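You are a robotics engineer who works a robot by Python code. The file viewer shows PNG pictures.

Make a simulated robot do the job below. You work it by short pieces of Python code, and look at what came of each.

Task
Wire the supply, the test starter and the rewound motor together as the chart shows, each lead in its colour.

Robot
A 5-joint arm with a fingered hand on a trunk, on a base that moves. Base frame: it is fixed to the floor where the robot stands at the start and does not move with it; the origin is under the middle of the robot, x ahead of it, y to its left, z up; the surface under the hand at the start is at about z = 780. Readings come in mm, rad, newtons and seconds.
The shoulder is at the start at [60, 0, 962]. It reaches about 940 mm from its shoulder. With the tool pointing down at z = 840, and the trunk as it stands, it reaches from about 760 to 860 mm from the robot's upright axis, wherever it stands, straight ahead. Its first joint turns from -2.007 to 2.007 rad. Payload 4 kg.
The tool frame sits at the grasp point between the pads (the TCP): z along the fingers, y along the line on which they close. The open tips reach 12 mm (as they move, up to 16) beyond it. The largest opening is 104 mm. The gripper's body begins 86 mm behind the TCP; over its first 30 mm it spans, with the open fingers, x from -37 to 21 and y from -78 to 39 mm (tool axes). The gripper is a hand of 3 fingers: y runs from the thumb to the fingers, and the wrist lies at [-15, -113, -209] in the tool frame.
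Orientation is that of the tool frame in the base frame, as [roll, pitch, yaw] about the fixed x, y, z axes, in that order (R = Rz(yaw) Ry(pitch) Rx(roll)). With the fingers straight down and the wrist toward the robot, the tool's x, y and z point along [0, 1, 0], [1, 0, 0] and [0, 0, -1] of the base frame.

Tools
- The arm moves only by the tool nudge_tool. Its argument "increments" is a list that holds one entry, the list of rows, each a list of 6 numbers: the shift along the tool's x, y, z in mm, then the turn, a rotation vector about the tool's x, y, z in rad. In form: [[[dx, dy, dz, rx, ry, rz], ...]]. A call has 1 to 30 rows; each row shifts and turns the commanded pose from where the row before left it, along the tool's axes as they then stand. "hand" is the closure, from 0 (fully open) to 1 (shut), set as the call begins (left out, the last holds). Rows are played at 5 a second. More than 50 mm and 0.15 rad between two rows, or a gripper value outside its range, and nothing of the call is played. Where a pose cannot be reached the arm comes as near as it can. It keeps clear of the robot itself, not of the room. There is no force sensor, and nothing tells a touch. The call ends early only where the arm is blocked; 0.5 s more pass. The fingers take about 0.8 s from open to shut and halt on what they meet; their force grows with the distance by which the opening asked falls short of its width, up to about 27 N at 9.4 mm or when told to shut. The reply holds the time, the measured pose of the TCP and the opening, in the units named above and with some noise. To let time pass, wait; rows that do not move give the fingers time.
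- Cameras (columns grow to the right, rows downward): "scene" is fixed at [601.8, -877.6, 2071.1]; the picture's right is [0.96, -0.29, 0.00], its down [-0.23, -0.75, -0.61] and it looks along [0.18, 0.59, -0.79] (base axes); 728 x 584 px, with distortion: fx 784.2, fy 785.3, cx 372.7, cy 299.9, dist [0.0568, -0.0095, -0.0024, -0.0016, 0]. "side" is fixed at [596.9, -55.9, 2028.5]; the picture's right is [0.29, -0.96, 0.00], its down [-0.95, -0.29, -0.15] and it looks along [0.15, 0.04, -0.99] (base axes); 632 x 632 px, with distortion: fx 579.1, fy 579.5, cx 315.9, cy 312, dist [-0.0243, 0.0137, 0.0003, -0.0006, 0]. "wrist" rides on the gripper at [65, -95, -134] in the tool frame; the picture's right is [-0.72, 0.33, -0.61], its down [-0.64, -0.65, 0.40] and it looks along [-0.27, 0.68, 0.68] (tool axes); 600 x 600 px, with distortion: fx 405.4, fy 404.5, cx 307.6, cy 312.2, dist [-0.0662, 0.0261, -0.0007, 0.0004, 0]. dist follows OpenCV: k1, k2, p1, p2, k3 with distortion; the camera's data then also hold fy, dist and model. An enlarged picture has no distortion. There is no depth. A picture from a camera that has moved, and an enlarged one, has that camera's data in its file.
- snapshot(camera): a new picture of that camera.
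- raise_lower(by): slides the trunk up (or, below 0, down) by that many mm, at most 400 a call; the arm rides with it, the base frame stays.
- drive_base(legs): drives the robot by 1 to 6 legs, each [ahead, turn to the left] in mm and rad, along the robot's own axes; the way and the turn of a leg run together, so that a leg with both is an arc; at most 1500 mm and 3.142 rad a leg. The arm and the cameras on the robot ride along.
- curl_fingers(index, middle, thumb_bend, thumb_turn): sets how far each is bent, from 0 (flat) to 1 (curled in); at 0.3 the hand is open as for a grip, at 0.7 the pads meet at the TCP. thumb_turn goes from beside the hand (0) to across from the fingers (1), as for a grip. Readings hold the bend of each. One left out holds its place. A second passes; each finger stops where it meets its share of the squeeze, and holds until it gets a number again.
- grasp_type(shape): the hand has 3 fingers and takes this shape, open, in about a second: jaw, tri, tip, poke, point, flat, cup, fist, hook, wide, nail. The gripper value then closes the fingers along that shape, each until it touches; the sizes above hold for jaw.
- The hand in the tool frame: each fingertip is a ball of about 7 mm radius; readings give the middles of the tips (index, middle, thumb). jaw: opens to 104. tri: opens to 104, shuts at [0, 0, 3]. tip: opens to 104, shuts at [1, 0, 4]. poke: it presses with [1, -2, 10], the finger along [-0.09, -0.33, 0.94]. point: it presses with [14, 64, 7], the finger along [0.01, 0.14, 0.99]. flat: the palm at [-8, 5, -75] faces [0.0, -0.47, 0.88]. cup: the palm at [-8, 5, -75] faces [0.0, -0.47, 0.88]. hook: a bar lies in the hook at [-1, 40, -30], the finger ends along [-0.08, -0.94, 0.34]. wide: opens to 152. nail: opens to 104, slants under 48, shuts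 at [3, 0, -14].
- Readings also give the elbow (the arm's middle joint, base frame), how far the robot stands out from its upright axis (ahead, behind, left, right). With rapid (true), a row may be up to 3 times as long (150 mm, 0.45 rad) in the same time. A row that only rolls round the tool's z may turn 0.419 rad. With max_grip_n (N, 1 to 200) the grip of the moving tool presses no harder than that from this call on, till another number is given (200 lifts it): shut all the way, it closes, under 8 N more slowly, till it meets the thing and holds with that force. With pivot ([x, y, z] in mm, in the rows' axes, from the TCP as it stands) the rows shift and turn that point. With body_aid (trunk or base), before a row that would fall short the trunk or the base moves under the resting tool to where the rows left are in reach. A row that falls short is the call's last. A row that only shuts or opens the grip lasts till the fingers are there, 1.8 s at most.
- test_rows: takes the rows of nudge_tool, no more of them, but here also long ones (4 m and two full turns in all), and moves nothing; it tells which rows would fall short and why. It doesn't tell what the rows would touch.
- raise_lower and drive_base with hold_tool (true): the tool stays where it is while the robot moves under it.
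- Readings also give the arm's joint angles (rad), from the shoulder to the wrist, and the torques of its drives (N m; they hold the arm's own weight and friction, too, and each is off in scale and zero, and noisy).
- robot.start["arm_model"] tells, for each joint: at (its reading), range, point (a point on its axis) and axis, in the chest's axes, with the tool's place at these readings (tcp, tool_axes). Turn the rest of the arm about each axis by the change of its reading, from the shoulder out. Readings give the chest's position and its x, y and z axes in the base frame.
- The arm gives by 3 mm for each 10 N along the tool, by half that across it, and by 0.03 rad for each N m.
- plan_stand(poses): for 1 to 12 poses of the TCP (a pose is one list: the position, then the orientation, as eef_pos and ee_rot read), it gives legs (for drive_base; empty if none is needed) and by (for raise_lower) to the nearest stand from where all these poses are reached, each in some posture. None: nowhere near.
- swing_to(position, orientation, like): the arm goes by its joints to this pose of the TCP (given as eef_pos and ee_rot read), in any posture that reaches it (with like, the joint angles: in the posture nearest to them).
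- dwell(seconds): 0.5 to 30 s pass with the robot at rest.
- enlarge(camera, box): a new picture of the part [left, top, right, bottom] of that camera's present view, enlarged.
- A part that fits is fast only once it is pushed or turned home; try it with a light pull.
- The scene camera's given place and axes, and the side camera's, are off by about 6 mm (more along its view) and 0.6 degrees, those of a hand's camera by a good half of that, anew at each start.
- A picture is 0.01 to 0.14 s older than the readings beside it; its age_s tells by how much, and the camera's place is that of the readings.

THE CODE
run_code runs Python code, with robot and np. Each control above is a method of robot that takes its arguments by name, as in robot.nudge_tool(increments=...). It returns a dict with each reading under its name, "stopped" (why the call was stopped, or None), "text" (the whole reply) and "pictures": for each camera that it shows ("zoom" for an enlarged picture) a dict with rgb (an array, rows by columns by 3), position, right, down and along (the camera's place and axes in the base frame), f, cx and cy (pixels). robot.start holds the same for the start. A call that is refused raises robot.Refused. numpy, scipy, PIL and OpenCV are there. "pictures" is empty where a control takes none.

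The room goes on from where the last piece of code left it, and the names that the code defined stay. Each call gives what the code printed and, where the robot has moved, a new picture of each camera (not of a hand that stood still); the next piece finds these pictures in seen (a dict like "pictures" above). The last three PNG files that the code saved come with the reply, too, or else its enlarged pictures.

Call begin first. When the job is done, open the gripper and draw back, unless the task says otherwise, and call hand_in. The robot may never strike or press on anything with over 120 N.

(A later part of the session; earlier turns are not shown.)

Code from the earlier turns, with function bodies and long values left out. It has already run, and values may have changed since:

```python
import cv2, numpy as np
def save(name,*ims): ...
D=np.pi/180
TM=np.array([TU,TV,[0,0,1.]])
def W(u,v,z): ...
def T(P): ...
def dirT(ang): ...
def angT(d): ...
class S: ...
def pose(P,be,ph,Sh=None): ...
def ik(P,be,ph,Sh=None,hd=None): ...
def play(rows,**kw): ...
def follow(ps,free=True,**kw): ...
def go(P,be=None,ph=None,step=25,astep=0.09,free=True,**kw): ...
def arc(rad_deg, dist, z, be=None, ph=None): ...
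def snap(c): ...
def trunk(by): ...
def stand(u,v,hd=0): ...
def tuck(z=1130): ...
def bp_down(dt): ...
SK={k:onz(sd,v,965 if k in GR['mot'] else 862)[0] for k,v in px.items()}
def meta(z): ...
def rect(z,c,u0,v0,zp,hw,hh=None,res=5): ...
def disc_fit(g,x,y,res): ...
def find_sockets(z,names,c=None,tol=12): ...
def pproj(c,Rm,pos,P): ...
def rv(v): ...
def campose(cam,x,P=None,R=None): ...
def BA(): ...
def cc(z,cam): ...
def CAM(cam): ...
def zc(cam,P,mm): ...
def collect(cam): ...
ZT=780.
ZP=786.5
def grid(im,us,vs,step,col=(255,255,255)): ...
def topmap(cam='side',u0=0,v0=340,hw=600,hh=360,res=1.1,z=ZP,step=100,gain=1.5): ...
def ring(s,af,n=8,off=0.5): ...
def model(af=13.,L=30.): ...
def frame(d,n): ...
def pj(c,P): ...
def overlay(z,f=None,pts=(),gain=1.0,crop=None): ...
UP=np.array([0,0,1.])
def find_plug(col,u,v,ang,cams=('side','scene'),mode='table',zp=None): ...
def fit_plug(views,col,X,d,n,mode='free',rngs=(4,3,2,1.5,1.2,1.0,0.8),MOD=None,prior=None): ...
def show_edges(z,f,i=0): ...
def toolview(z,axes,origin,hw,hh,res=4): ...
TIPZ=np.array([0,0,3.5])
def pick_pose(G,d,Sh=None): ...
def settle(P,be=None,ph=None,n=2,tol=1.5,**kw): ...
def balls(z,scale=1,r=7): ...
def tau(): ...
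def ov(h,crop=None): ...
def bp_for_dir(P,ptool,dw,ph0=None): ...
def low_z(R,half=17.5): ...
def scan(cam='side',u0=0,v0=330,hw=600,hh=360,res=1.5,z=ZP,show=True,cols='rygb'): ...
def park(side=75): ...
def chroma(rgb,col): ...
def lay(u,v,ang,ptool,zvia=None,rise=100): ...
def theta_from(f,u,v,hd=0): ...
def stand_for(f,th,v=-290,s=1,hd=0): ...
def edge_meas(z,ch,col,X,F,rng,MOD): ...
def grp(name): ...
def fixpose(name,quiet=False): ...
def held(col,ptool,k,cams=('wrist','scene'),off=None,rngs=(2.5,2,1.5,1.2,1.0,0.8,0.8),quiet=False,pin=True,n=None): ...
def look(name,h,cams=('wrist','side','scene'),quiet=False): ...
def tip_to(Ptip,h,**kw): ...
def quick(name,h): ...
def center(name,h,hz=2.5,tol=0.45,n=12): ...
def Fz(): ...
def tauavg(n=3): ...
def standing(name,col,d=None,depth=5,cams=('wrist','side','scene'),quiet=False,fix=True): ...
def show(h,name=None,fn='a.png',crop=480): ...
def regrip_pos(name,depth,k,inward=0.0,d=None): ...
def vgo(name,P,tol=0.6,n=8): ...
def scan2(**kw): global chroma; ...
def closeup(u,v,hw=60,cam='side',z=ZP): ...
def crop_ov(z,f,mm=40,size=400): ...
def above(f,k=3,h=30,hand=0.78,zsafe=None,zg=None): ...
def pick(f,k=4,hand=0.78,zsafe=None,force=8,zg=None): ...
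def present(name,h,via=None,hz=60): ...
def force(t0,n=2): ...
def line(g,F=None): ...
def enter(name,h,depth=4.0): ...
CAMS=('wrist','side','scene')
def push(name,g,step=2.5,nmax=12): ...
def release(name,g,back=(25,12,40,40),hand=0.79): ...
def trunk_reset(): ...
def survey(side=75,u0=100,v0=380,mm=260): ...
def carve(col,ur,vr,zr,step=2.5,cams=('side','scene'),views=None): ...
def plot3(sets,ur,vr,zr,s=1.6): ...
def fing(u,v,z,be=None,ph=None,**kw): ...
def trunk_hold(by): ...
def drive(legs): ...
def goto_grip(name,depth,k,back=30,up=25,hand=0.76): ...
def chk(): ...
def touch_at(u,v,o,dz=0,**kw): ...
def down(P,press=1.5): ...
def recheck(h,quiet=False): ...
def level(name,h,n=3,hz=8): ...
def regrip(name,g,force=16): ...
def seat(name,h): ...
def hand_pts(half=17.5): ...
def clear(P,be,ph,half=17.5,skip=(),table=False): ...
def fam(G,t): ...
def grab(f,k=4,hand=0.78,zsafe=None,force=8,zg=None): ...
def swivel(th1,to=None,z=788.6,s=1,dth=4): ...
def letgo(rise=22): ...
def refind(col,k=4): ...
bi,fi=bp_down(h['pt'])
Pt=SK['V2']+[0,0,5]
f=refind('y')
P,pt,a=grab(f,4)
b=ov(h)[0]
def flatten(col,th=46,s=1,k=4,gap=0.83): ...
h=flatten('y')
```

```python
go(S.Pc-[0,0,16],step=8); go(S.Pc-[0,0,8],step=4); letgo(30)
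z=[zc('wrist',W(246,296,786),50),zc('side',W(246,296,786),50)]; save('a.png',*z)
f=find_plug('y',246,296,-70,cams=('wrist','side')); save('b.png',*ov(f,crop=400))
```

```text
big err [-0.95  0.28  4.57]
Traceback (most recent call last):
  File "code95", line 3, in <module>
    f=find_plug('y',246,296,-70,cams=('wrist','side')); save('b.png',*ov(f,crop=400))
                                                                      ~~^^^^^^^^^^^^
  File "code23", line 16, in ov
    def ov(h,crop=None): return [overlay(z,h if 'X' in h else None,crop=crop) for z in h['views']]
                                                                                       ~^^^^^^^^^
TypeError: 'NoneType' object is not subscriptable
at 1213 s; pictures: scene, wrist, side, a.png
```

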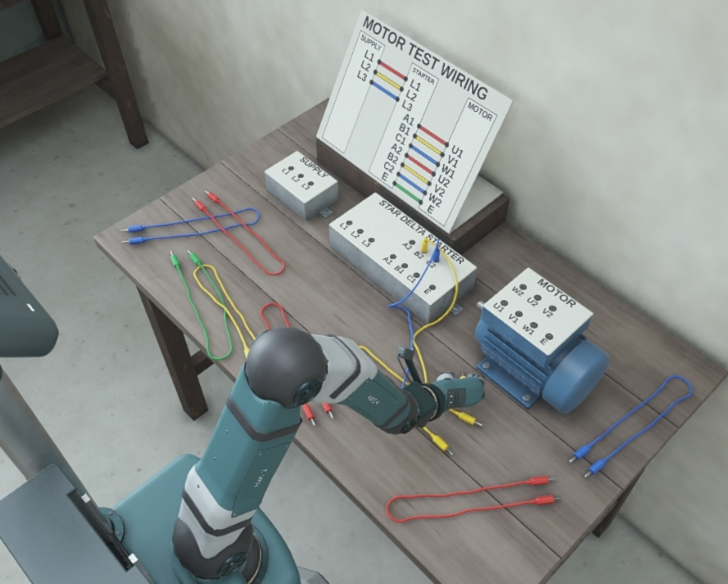

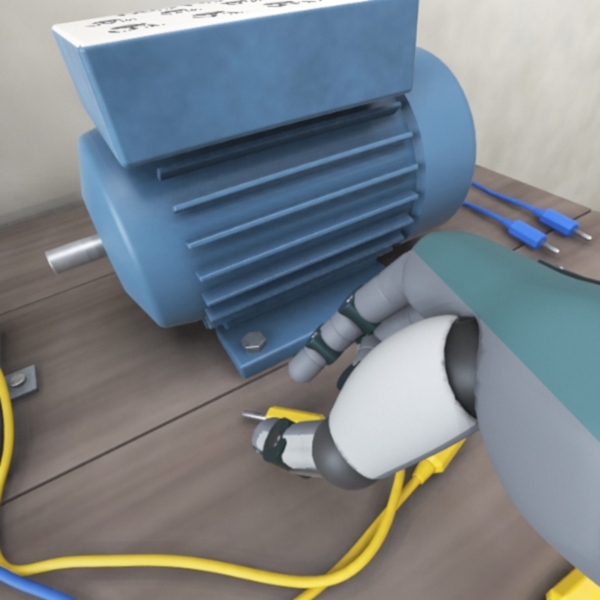

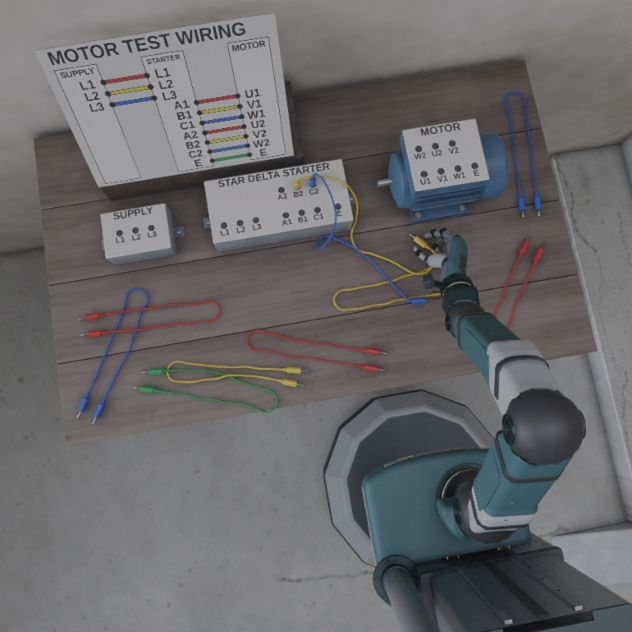

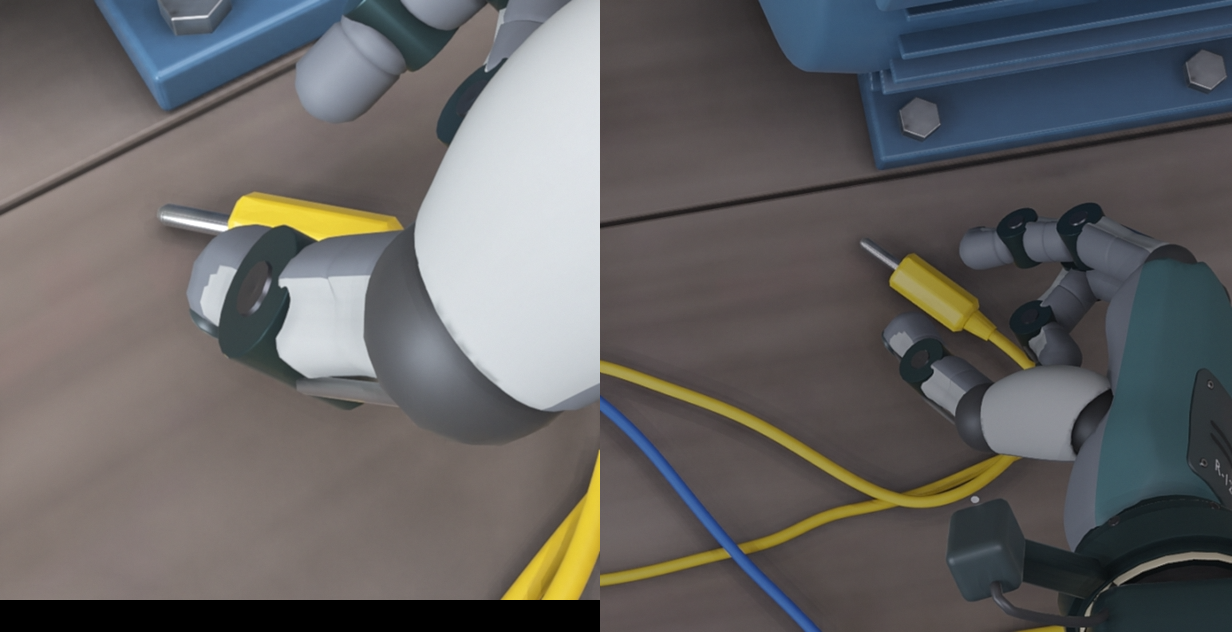

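```python
def find_any(col,u,v,ang,cams=('side','scene'),rad=12,dang=(0,-20,20,-40,40),quiet=False):
    C=W(u,v,ZP); vs=[zc(c,C,45+rad) for c in cams]; best=None
    offs=[(0,0)]+[(rad*0.6*np.cos(a),rad*0.6*np.sin(a)) for a in np.arange(0,6.28,1.047)]
    for da in dang:
        for du,dv in offs:
            d=dirT(ang+da); f=fit_plug(vs[:1],col,W(u+du,v+dv,ZP)+15*d,d,UP,'table',rngs=(5,4,3,2,1.5,1.0))
            if f is not None and (best is None or f['inl']>best['inl']): best=f
            if best is not None and best['inl']>62: break
        if best is not None and best['inl']>62: break
    if best is None: print('not found'); return dict(views=vs)
    f=fit_plug(vs,col,best['X'],best['d'],UP,'table',rngs=(2,1.5,1.2,1.0,0.8)); f['views']=vs; f['ang']=angT(f['d']); f['col']=col
    print(col,'C',T(f['C']),'ang %.1f'%f['ang'],f['n'],f['inl'],'med %.2f'%f['med']); return f
f=find_any('y',252,304,-42,cams=('side','wrist')); save('b.png',*ov(f,crop=400))
assert f['inl']>60
P,be,ph,pt=pick_pose(f['C'],f['d']); print(clear(P,be,ph))
h=pick(f,4); save('a.png',h['pre'],*ov(h))
```

```text
y C [253.59 303.06 786.5 ] ang -43.4 [81, 33] 106 med 0.06
[('foot', 26.7, 0), ('motor', 39.0, 4), ('tbox', 68.2, 5)]
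pick theta 39.6 s 1.0 be 128.0 ph 54.0 q [ 0.12  0.44  0.    2.28  0.   -0.48  0.94]
wrist check [0.47 0.61 0.  ] [40] dy 0.0
down err [ 0.36 -0.66  1.2 ] Fz 4.9
lifted 15.0 [[1.2, 12.5, 2.6], [-7.3, -3.5, -55.1], [1.5, -11.8, 2.7]]
held: theta 44.9 pt [ 0.71 -0.    0.71] k 3.0 off [ 0.03 -0.86 -0.03] tt [24.1  -0.99 27.47] [52] 52 dil [-0.]
at 1222 s; pictures: scene, wrist, side, b.png, a.png
```

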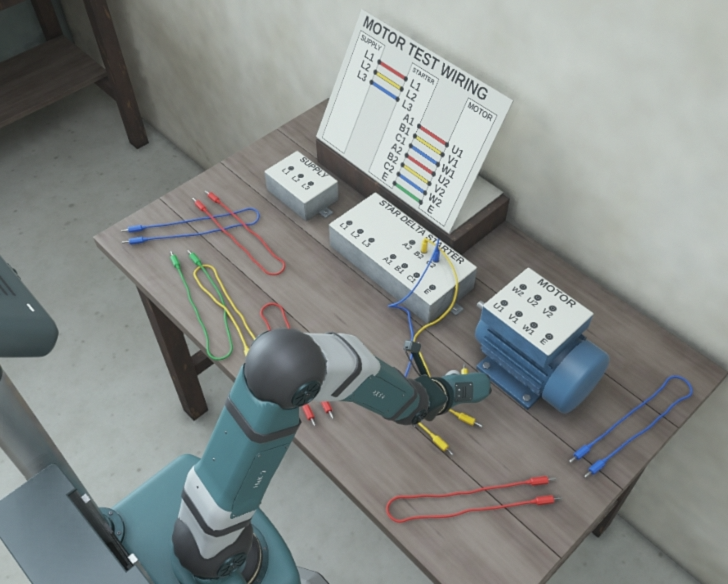

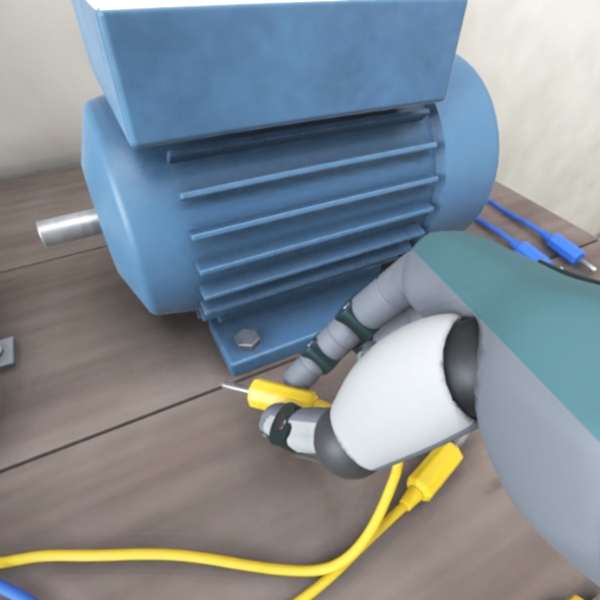

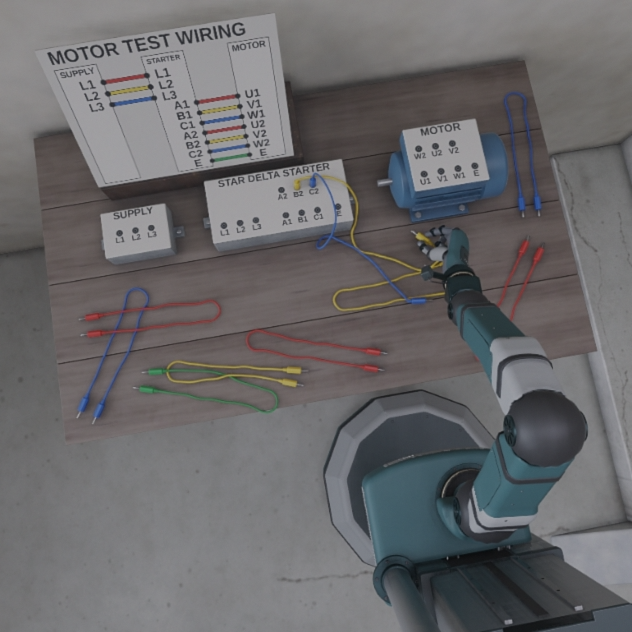

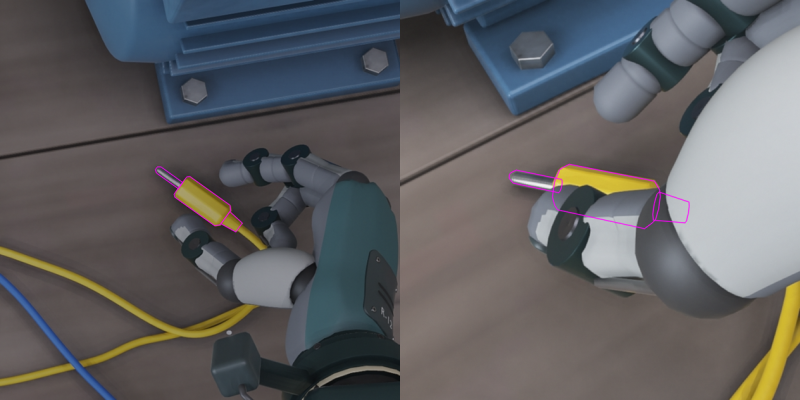

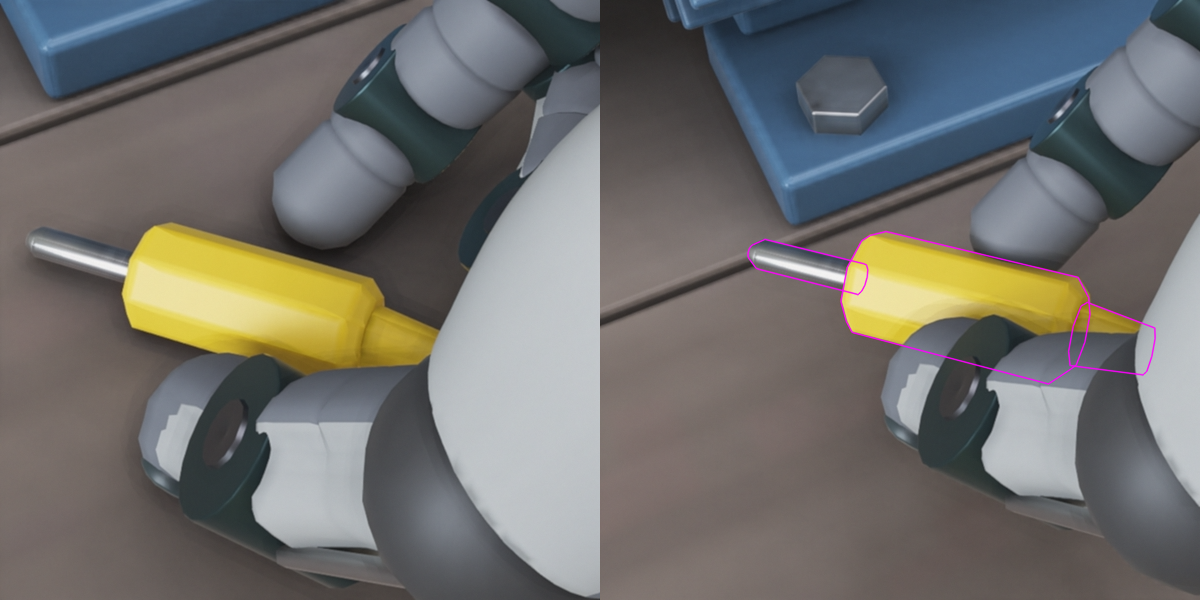

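```python
go(W(225,290,880),step=15); go(W(190,310,1030),step=20); chk()
bi,fi=bp_down(h['pt']); print(bi/D,fi/D)
go(S.Pc,bi,fi,astep=0.1); chk(); h=recheck(h)
go(W(180,430,1050),step=18); h=recheck(h)
save('a.png',zc('side',W(150,430,930),220),zc('scene',W(150,430,930),220))
```

```text
124.15688762344267 -58.86823060267299
held: theta 34.0 pt [0.83 0.01 0.56] k 3.9 off [-0.02 -0.71  0.05] tt [28.87 -0.26 23.04] [49] 49 dil [-0.1]
held: theta 35.9 pt [0.81 0.01 0.59] k 4.3 off [-0.19 -0.8   0.27] tt [28.42 -0.6  24.52] [48] 48 dil [-0.18]
at 1232 s; pictures: scene, wrist, side, a.png
```

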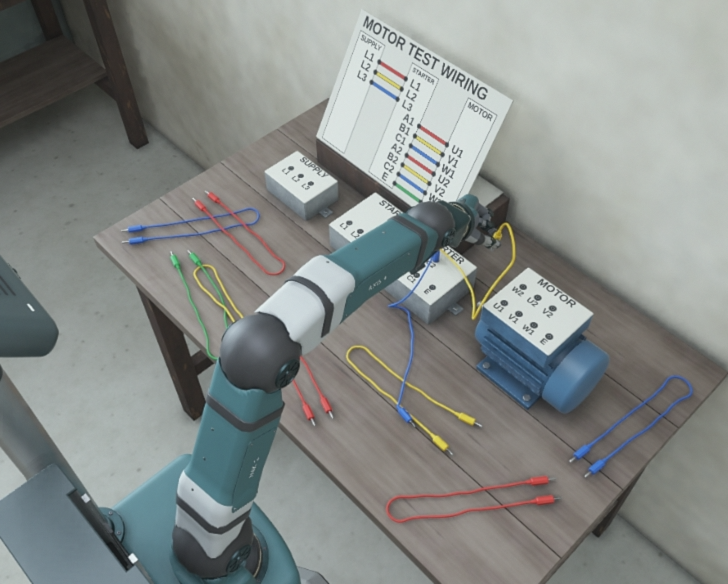

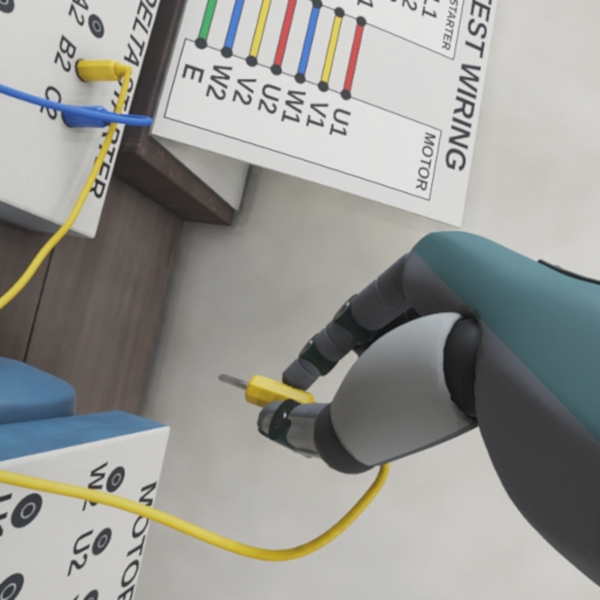

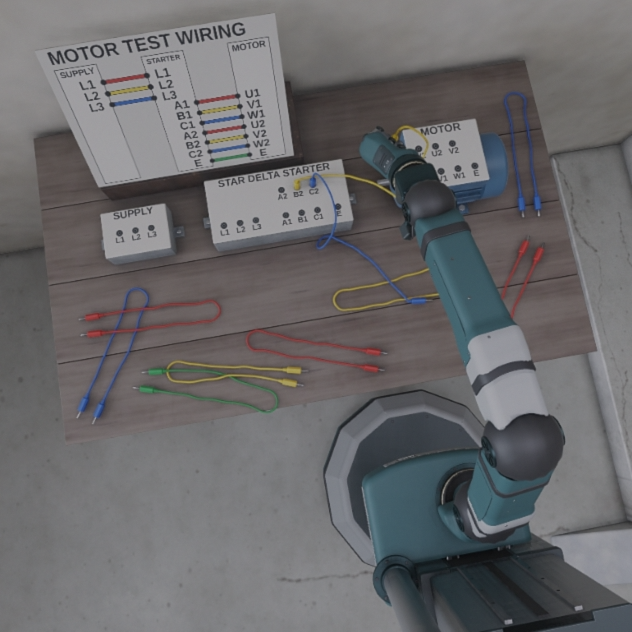

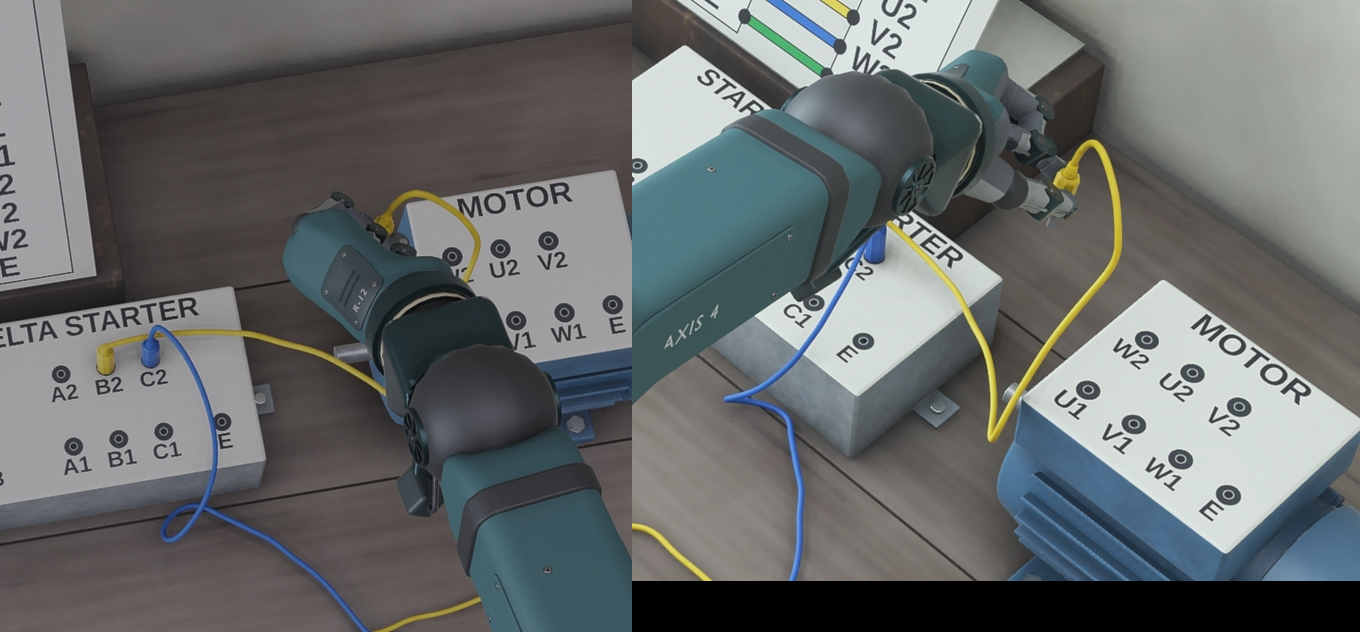

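```python
for P in (W(170,540,1060),W(260,560,1060),W(316,500,1050)): print(ik(P,S.be,S.ph),clear(P,S.be,S.ph))
go(W(170,540,1060),step=15); chk(); a=zc('scene',W(190,480,950),200)
go(W(250,560,1060),step=15); chk()
save('a.png',a,zc('side',W(190,480,950),220),zc('scene',W(190,480,950),200))
```

```text
[-0.11  0.72  0.    0.87  0.    0.58 -1.03] [('chart', 92.2, 9), ('tbox', 108.1, 1), ('motor', 157.1, 1)]
[ 0.01  0.81  0.    0.71  0.    0.65 -1.03] [('tbox', 109.9, 1), ('motor', 163.4, 12), ('chart', 175.2, 10)]
[ 0.08  0.56  0.    1.16  0.    0.45 -1.03] [('tbox', 84.3, 1), ('motor', 130.0, 1), ('chart', 236.2, 10)]
at 1236 s; pictures: scene, wrist, side
```

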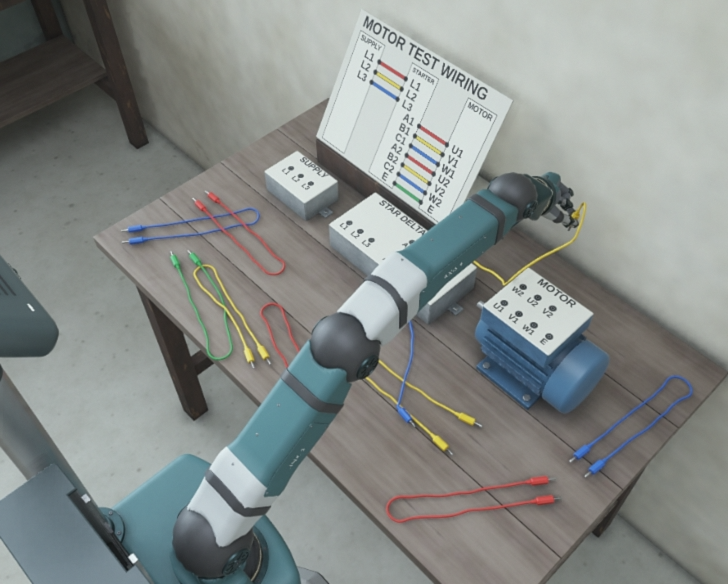

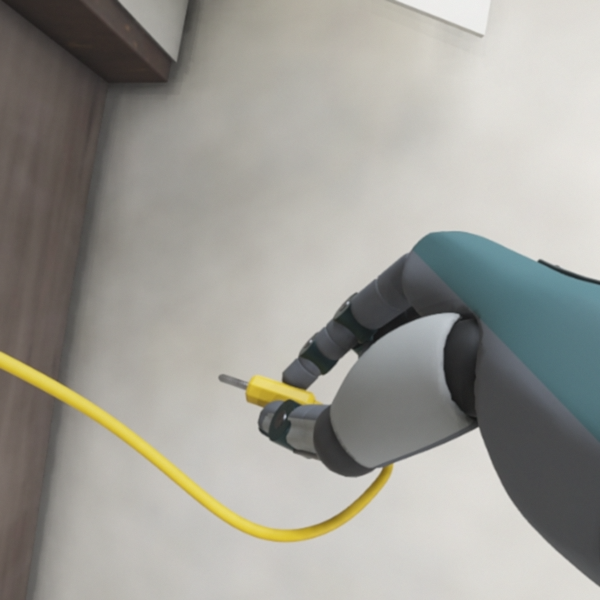

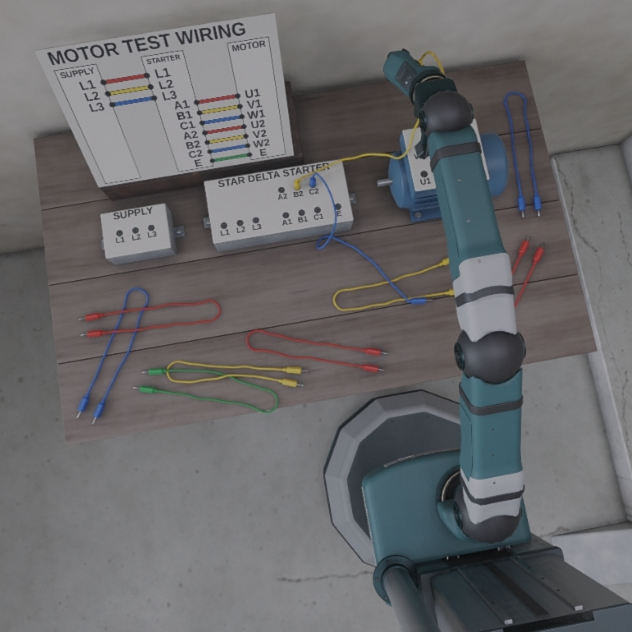

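```python
for P in (W(290,555,1005),W(316,520,1010),W(316,470,1020)): print(ik(P,S.be,S.ph),clear(P,S.be,S.ph))
go(W(290,555,1010),step=15); chk(); a=zc('scene',W(250,490,950),160)
go(W(316,515,1015),step=12); chk(); b=zc('scene',W(250,490,950),160)
go(W(316,470,1025),step=12); h=recheck(h)
save('b.png',a,b); save('c.png',zc('side',W(250,480,950),160),zc('scene',W(250,480,950),160))
```

```text
[ 0.04  0.78  0.    0.93  0.    0.46 -1.03] [('tbox', 63.0, 1), ('motor', 109.1, 12), ('chart', 203.3, 10)]
[ 0.08  0.64  0.    1.14  0.    0.38 -1.03] [('tbox', 47.2, 1), ('motor', 100.6, 1), ('foot', 207.4, 1)]
[ 0.09  0.47  0.    1.39  0.    0.31 -1.03] [('tbox', 54.3, 0), ('motor', 93.4, 1), ('foot', 217.3, 0)]
held: theta 38.9 pt [0.78 0.   0.63] k 4.4 off [-0.43 -0.83  0.54] tt [27.11 -0.82 26.24] [49] 48 dil [-0.16]
at 1240 s; pictures: scene, wrist, side, b.png, c.png
```

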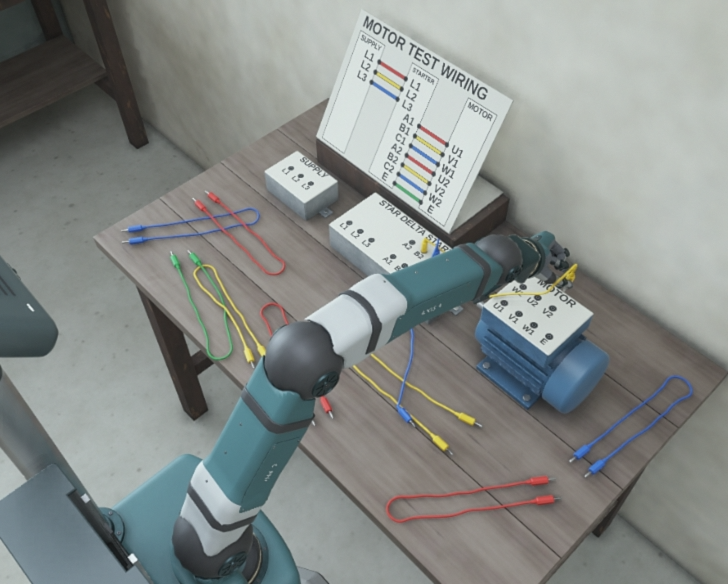

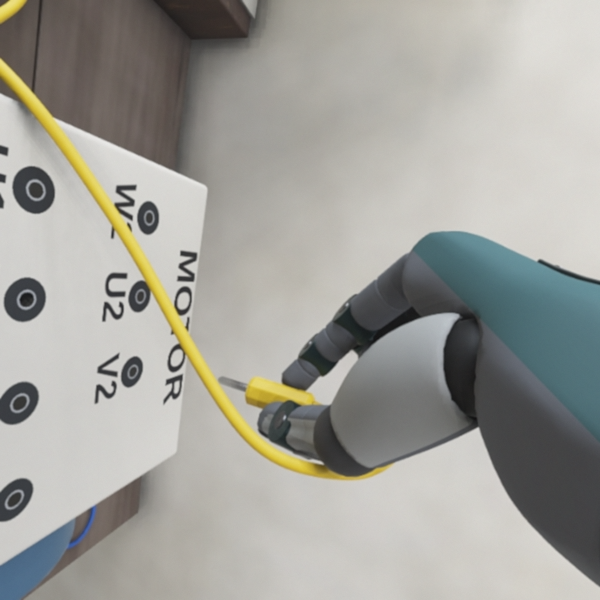

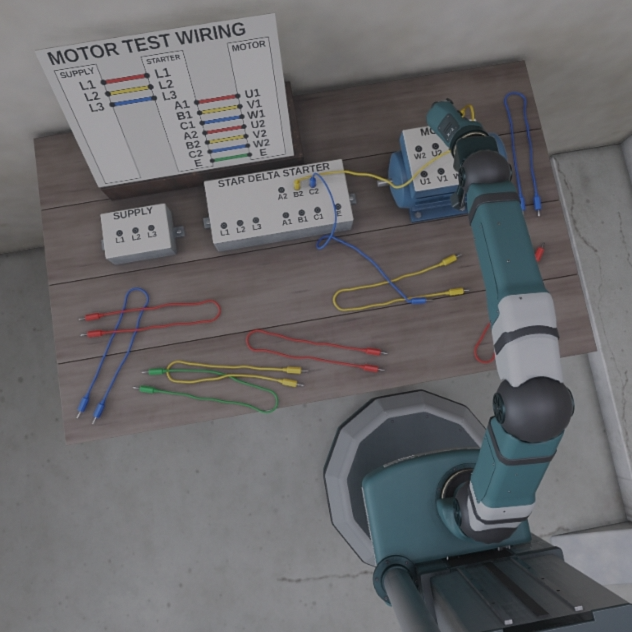

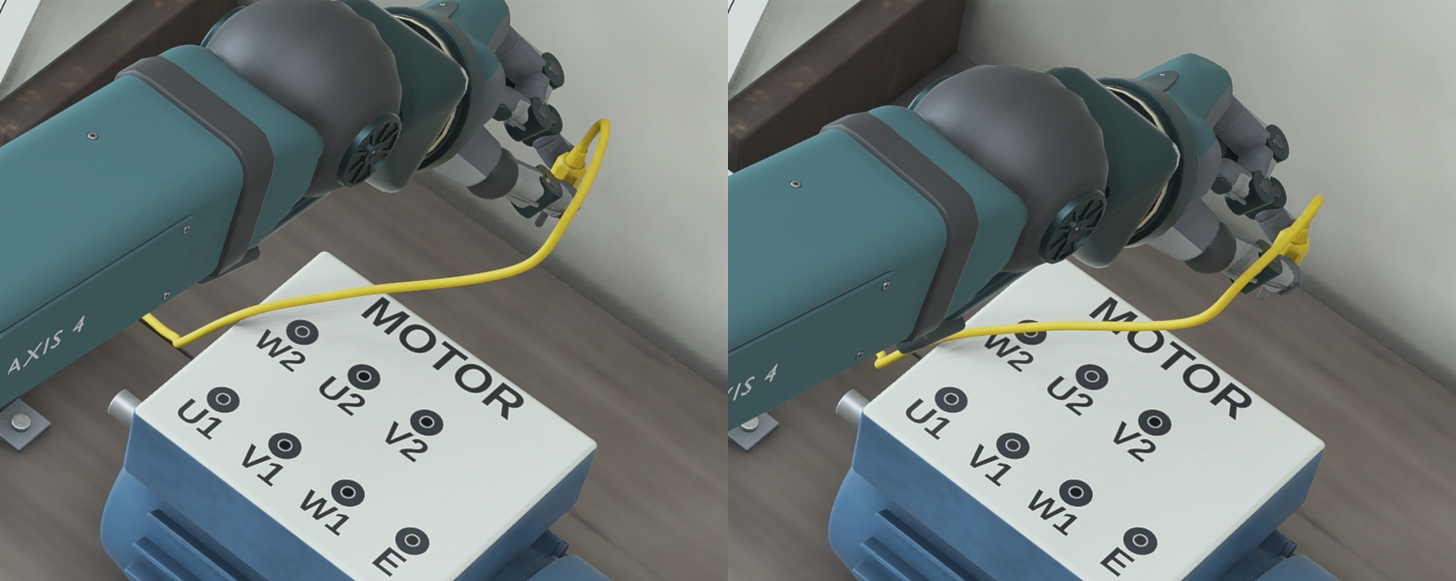

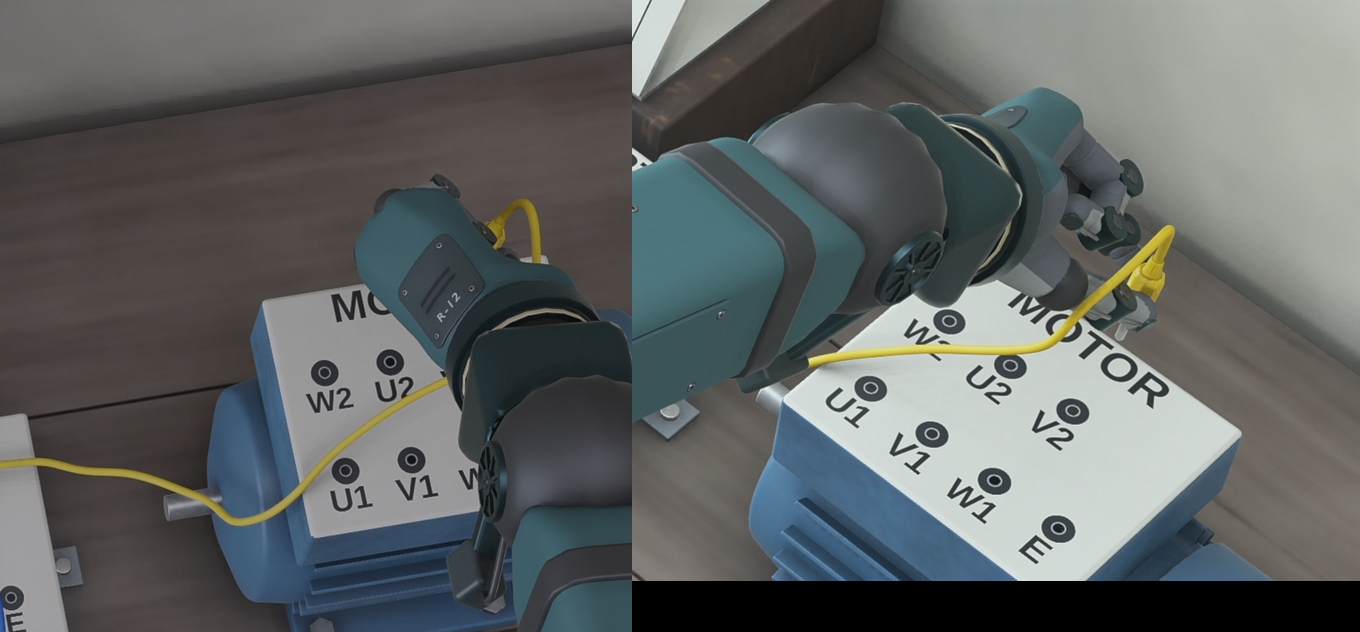

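```python
tip_to(SK['V2']+[0,0,30],h,step=10); tip_to(SK['V2']+[0,0,14],h,step=8); print(CAMS)
h=look('V2',h); show(h,'V2')
```

```text
('wrist', 'side', 'scene')
fixpose ['U1', 'V1', 'W1', 'mE', 'W2', 'V2'] d [-1.49  0.54  0.14] [-0.03 -0.07  0.12] rms 0.09
held: theta 38.3 pt [ 0.79 -0.    0.62] k 4.6 off [-0.84 -0.34  1.06] tt [27.13 -0.41 26.63] [39, 20, 27] 83 dil [-0.2  -0.09 -0.  ]
V2 tip-socket [-0.55  0.32 14.07] tilt [-0.57 -0.52] w 10.6 P-Pc [-0.7   0.06  0.29]
at 1242 s; pictures: scene, wrist, side, a.png
```

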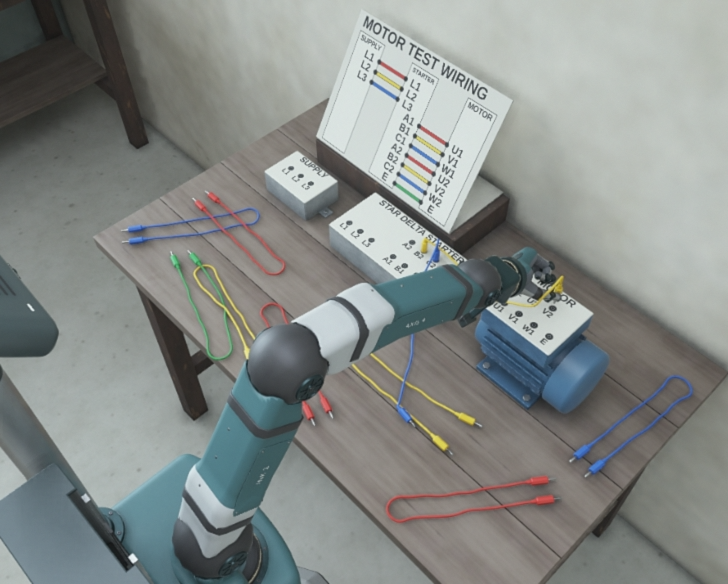

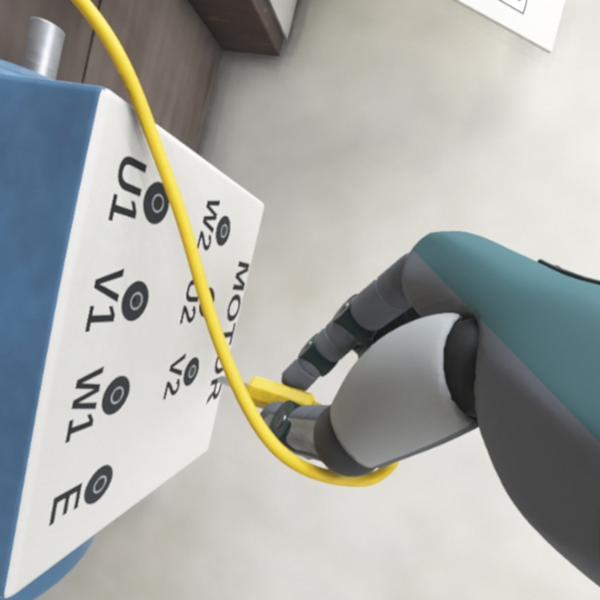

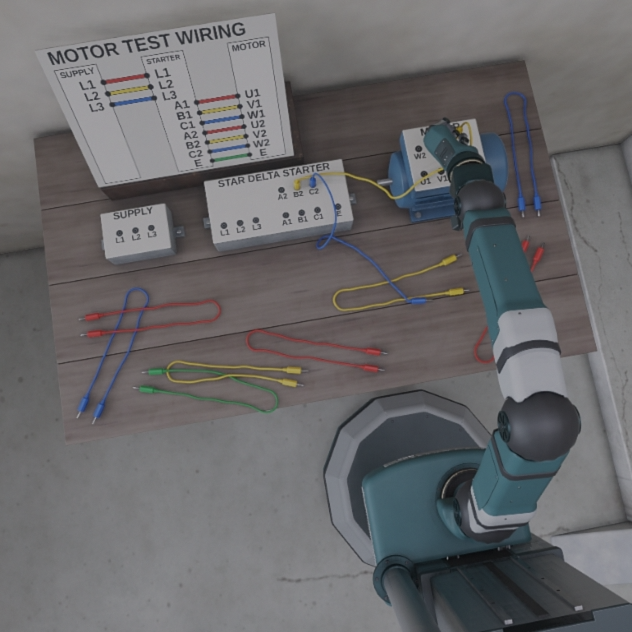

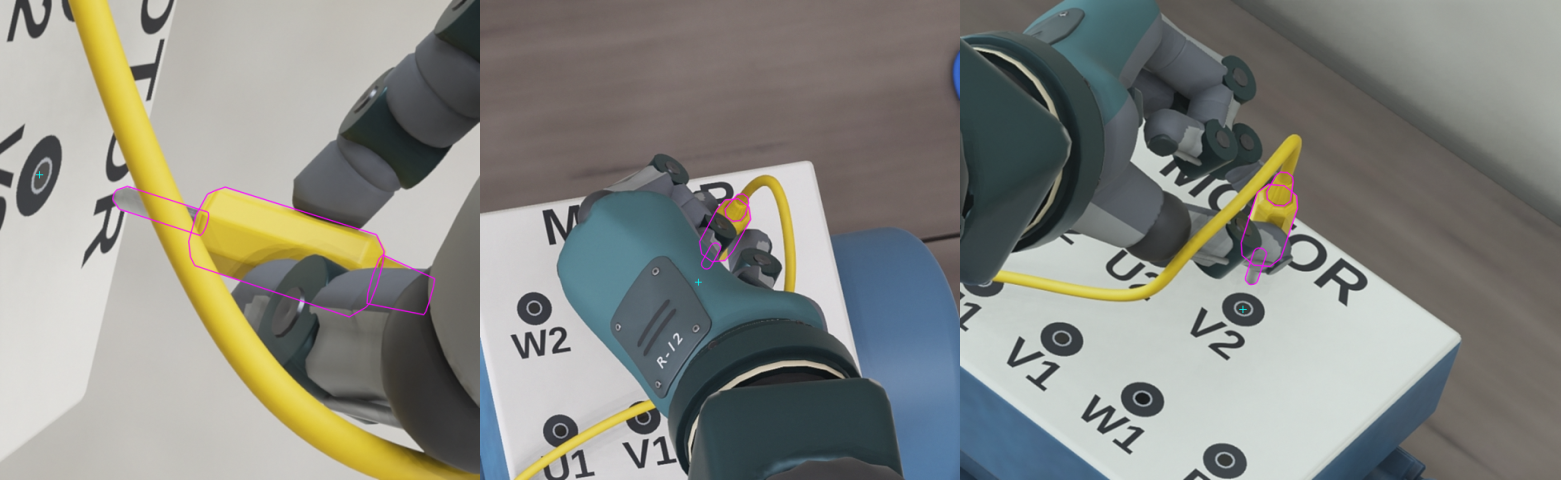

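```python
g,ok=seat('V2',h); print(ok); show(g,'V2')
```

```text
V2 tip-socket [-0.96  0.33  8.7 ] tilt [ 0.04 -0.02] w 10.6 P-Pc [-1.05  0.35  0.63]
  e [-1.12  0.4   3.62]
  e [0.22 0.46 2.49]
  e [0.46 0.12 2.12]
  depth 4.2 tilt [-0.3 -0.8] k 4.5 off [-0.9 -0.3  1.1] [53, 22, 27] 96 w 10.6 F [-0.1  0.1  0.2] give -0.4
open:  depth 4.0 tilt [-3.2  1.9] k 4.1 off [-1.1 -2.4  1.7] [60, 27, 22] 108 w 22.8 F None give -0.5
vgo 1 [ 0.19  0.11 -0.05]
regripped:  depth 3.3 tilt [-1.1  1.7] k 5.7 off [ 0.5 -1.4 -0.6] [42, 18, 14] 66 w 7.7 F None give -0.3
  depth 6.1 tilt [-0.9  1.8] k 6.4 off [ 0.4 -0.7 -0.4] [36, 17, 11] 62 w 7.6 F [ 0.6 -1.   2.4] give 0.1
  depth 7.5 tilt [-1.2  1. ] k 5.4 off [ 0.5 -0.8 -0.6] [38, 17, 11] 62 w 7.6 F [ 1.1 -2.   2.2] give 0.2
  depth 9.2 tilt [-1.   1.7] k 5.4 off [ 0.5 -0.8 -0.6] [37, 18, 11] 61 w 7.6 F [ 0.4 -1.4  2.9] give 1.0
  depth 9.9 tilt [-1.1  1.5] k 4.9 off [ 0.5 -0.8 -0.6] [37, 18, 12] 61 w 7.7 F [ 0.4 -1.   5.6] give 2.3
  depth 10.5 tilt [-1.4  1.3] k 4.6 off [ 0.4 -0.7 -0.5] [39, 20, 12] 64 w 7.7 F [-0.2 -0.5  7.6] give 3.8
  depth 11.3 tilt [-0.8  1.6] k 3.9 off [ 0.3 -0.7 -0.4] [39, 19, 12] 63 w 7.7 F [-0.4  0.3  9.9] give 4.9
  depth 15.1 tilt [-0.8  1.1] k 4.1 off [ 0.5 -1.  -0.6] [39, 19, 15] 68 w 7.6 F [-0.3  0.5  8.2] give 3.7
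  depth 15.8 tilt [-0.1  0.9] k 3.6 off [ 0.5 -1.1 -0.6] [41, 17, 17] 71 w 7.7 F [ 0.1  1.8 10. ] give 5.1
True
at 1276 s; pictures: scene, wrist, side, a.png
```

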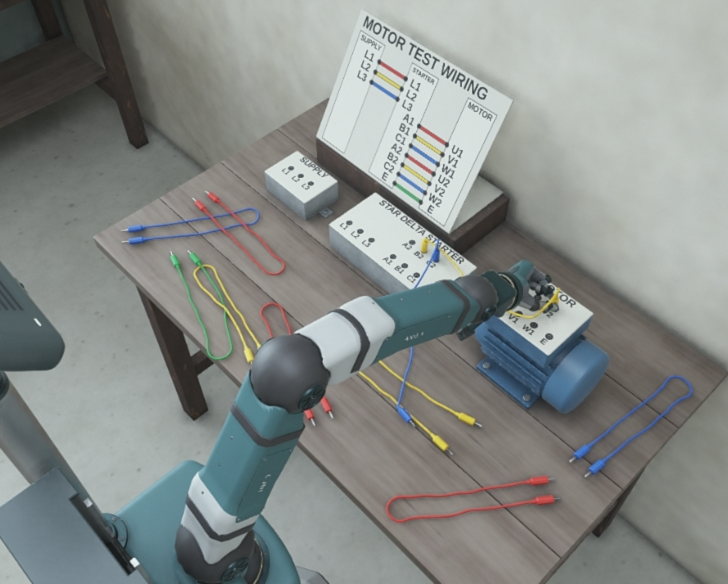

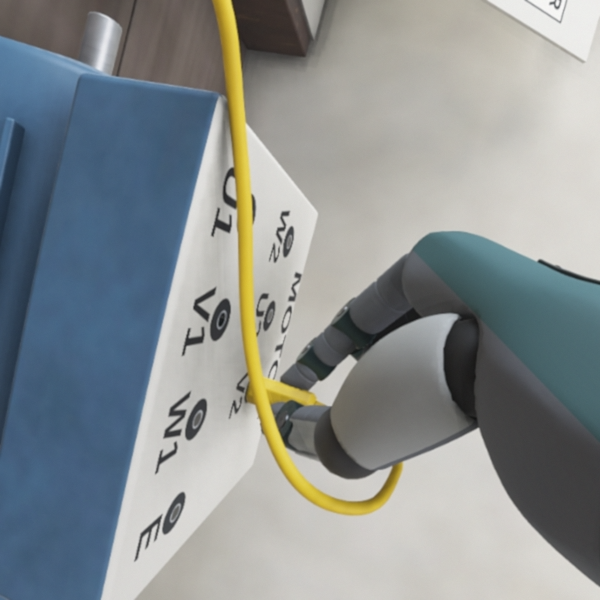

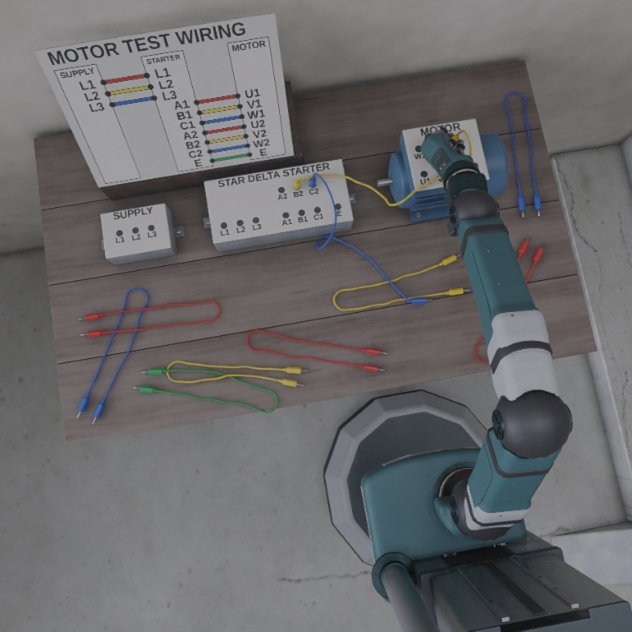

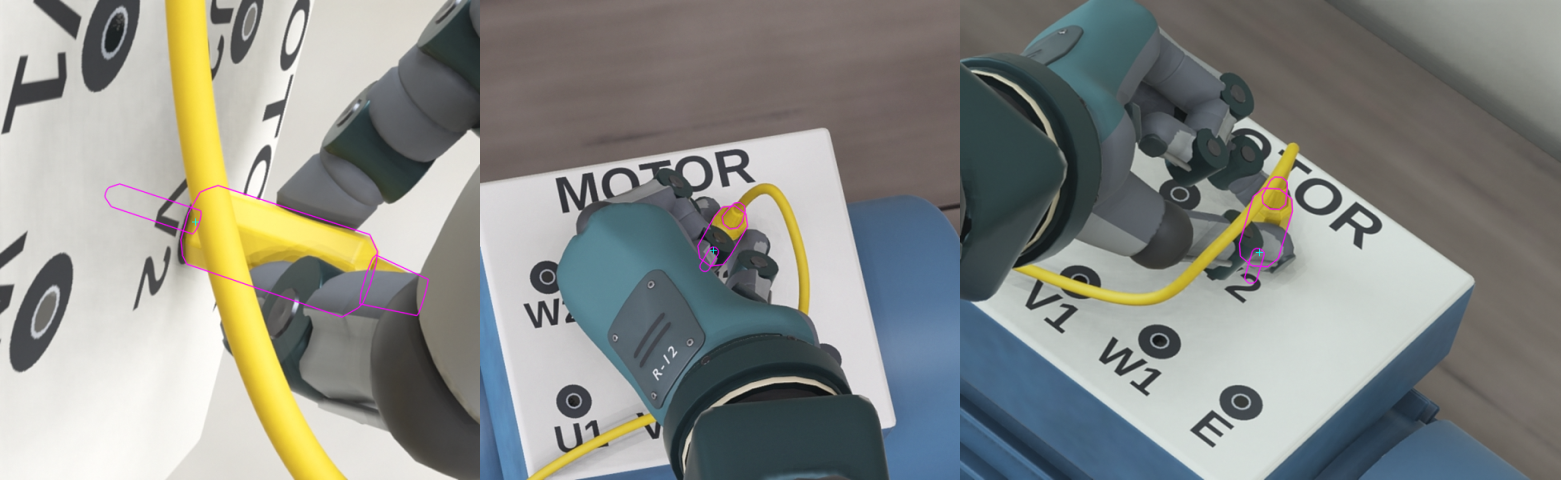

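```python
t=release('V2',g); trunk_reset(); go(S.Pc+[0,0,40]); park(-60)
save('a.png',zc('side',W(190,420,930),200),zc('scene',W(190,420,930),180))
G=carve('y',(-20,400),(320,520),(800,1060),step=3); save('b.png',plot3({'y':G},(-60,420),(300,540),(780,1060),s=1.8))
```

```text
pull test: depth 15.7 give 0.1
V2 final depth 15.8 [-0.43  1.21] [84, 51, 47]
at 1289 s; pictures: scene, wrist, side, a.png, b.png
```

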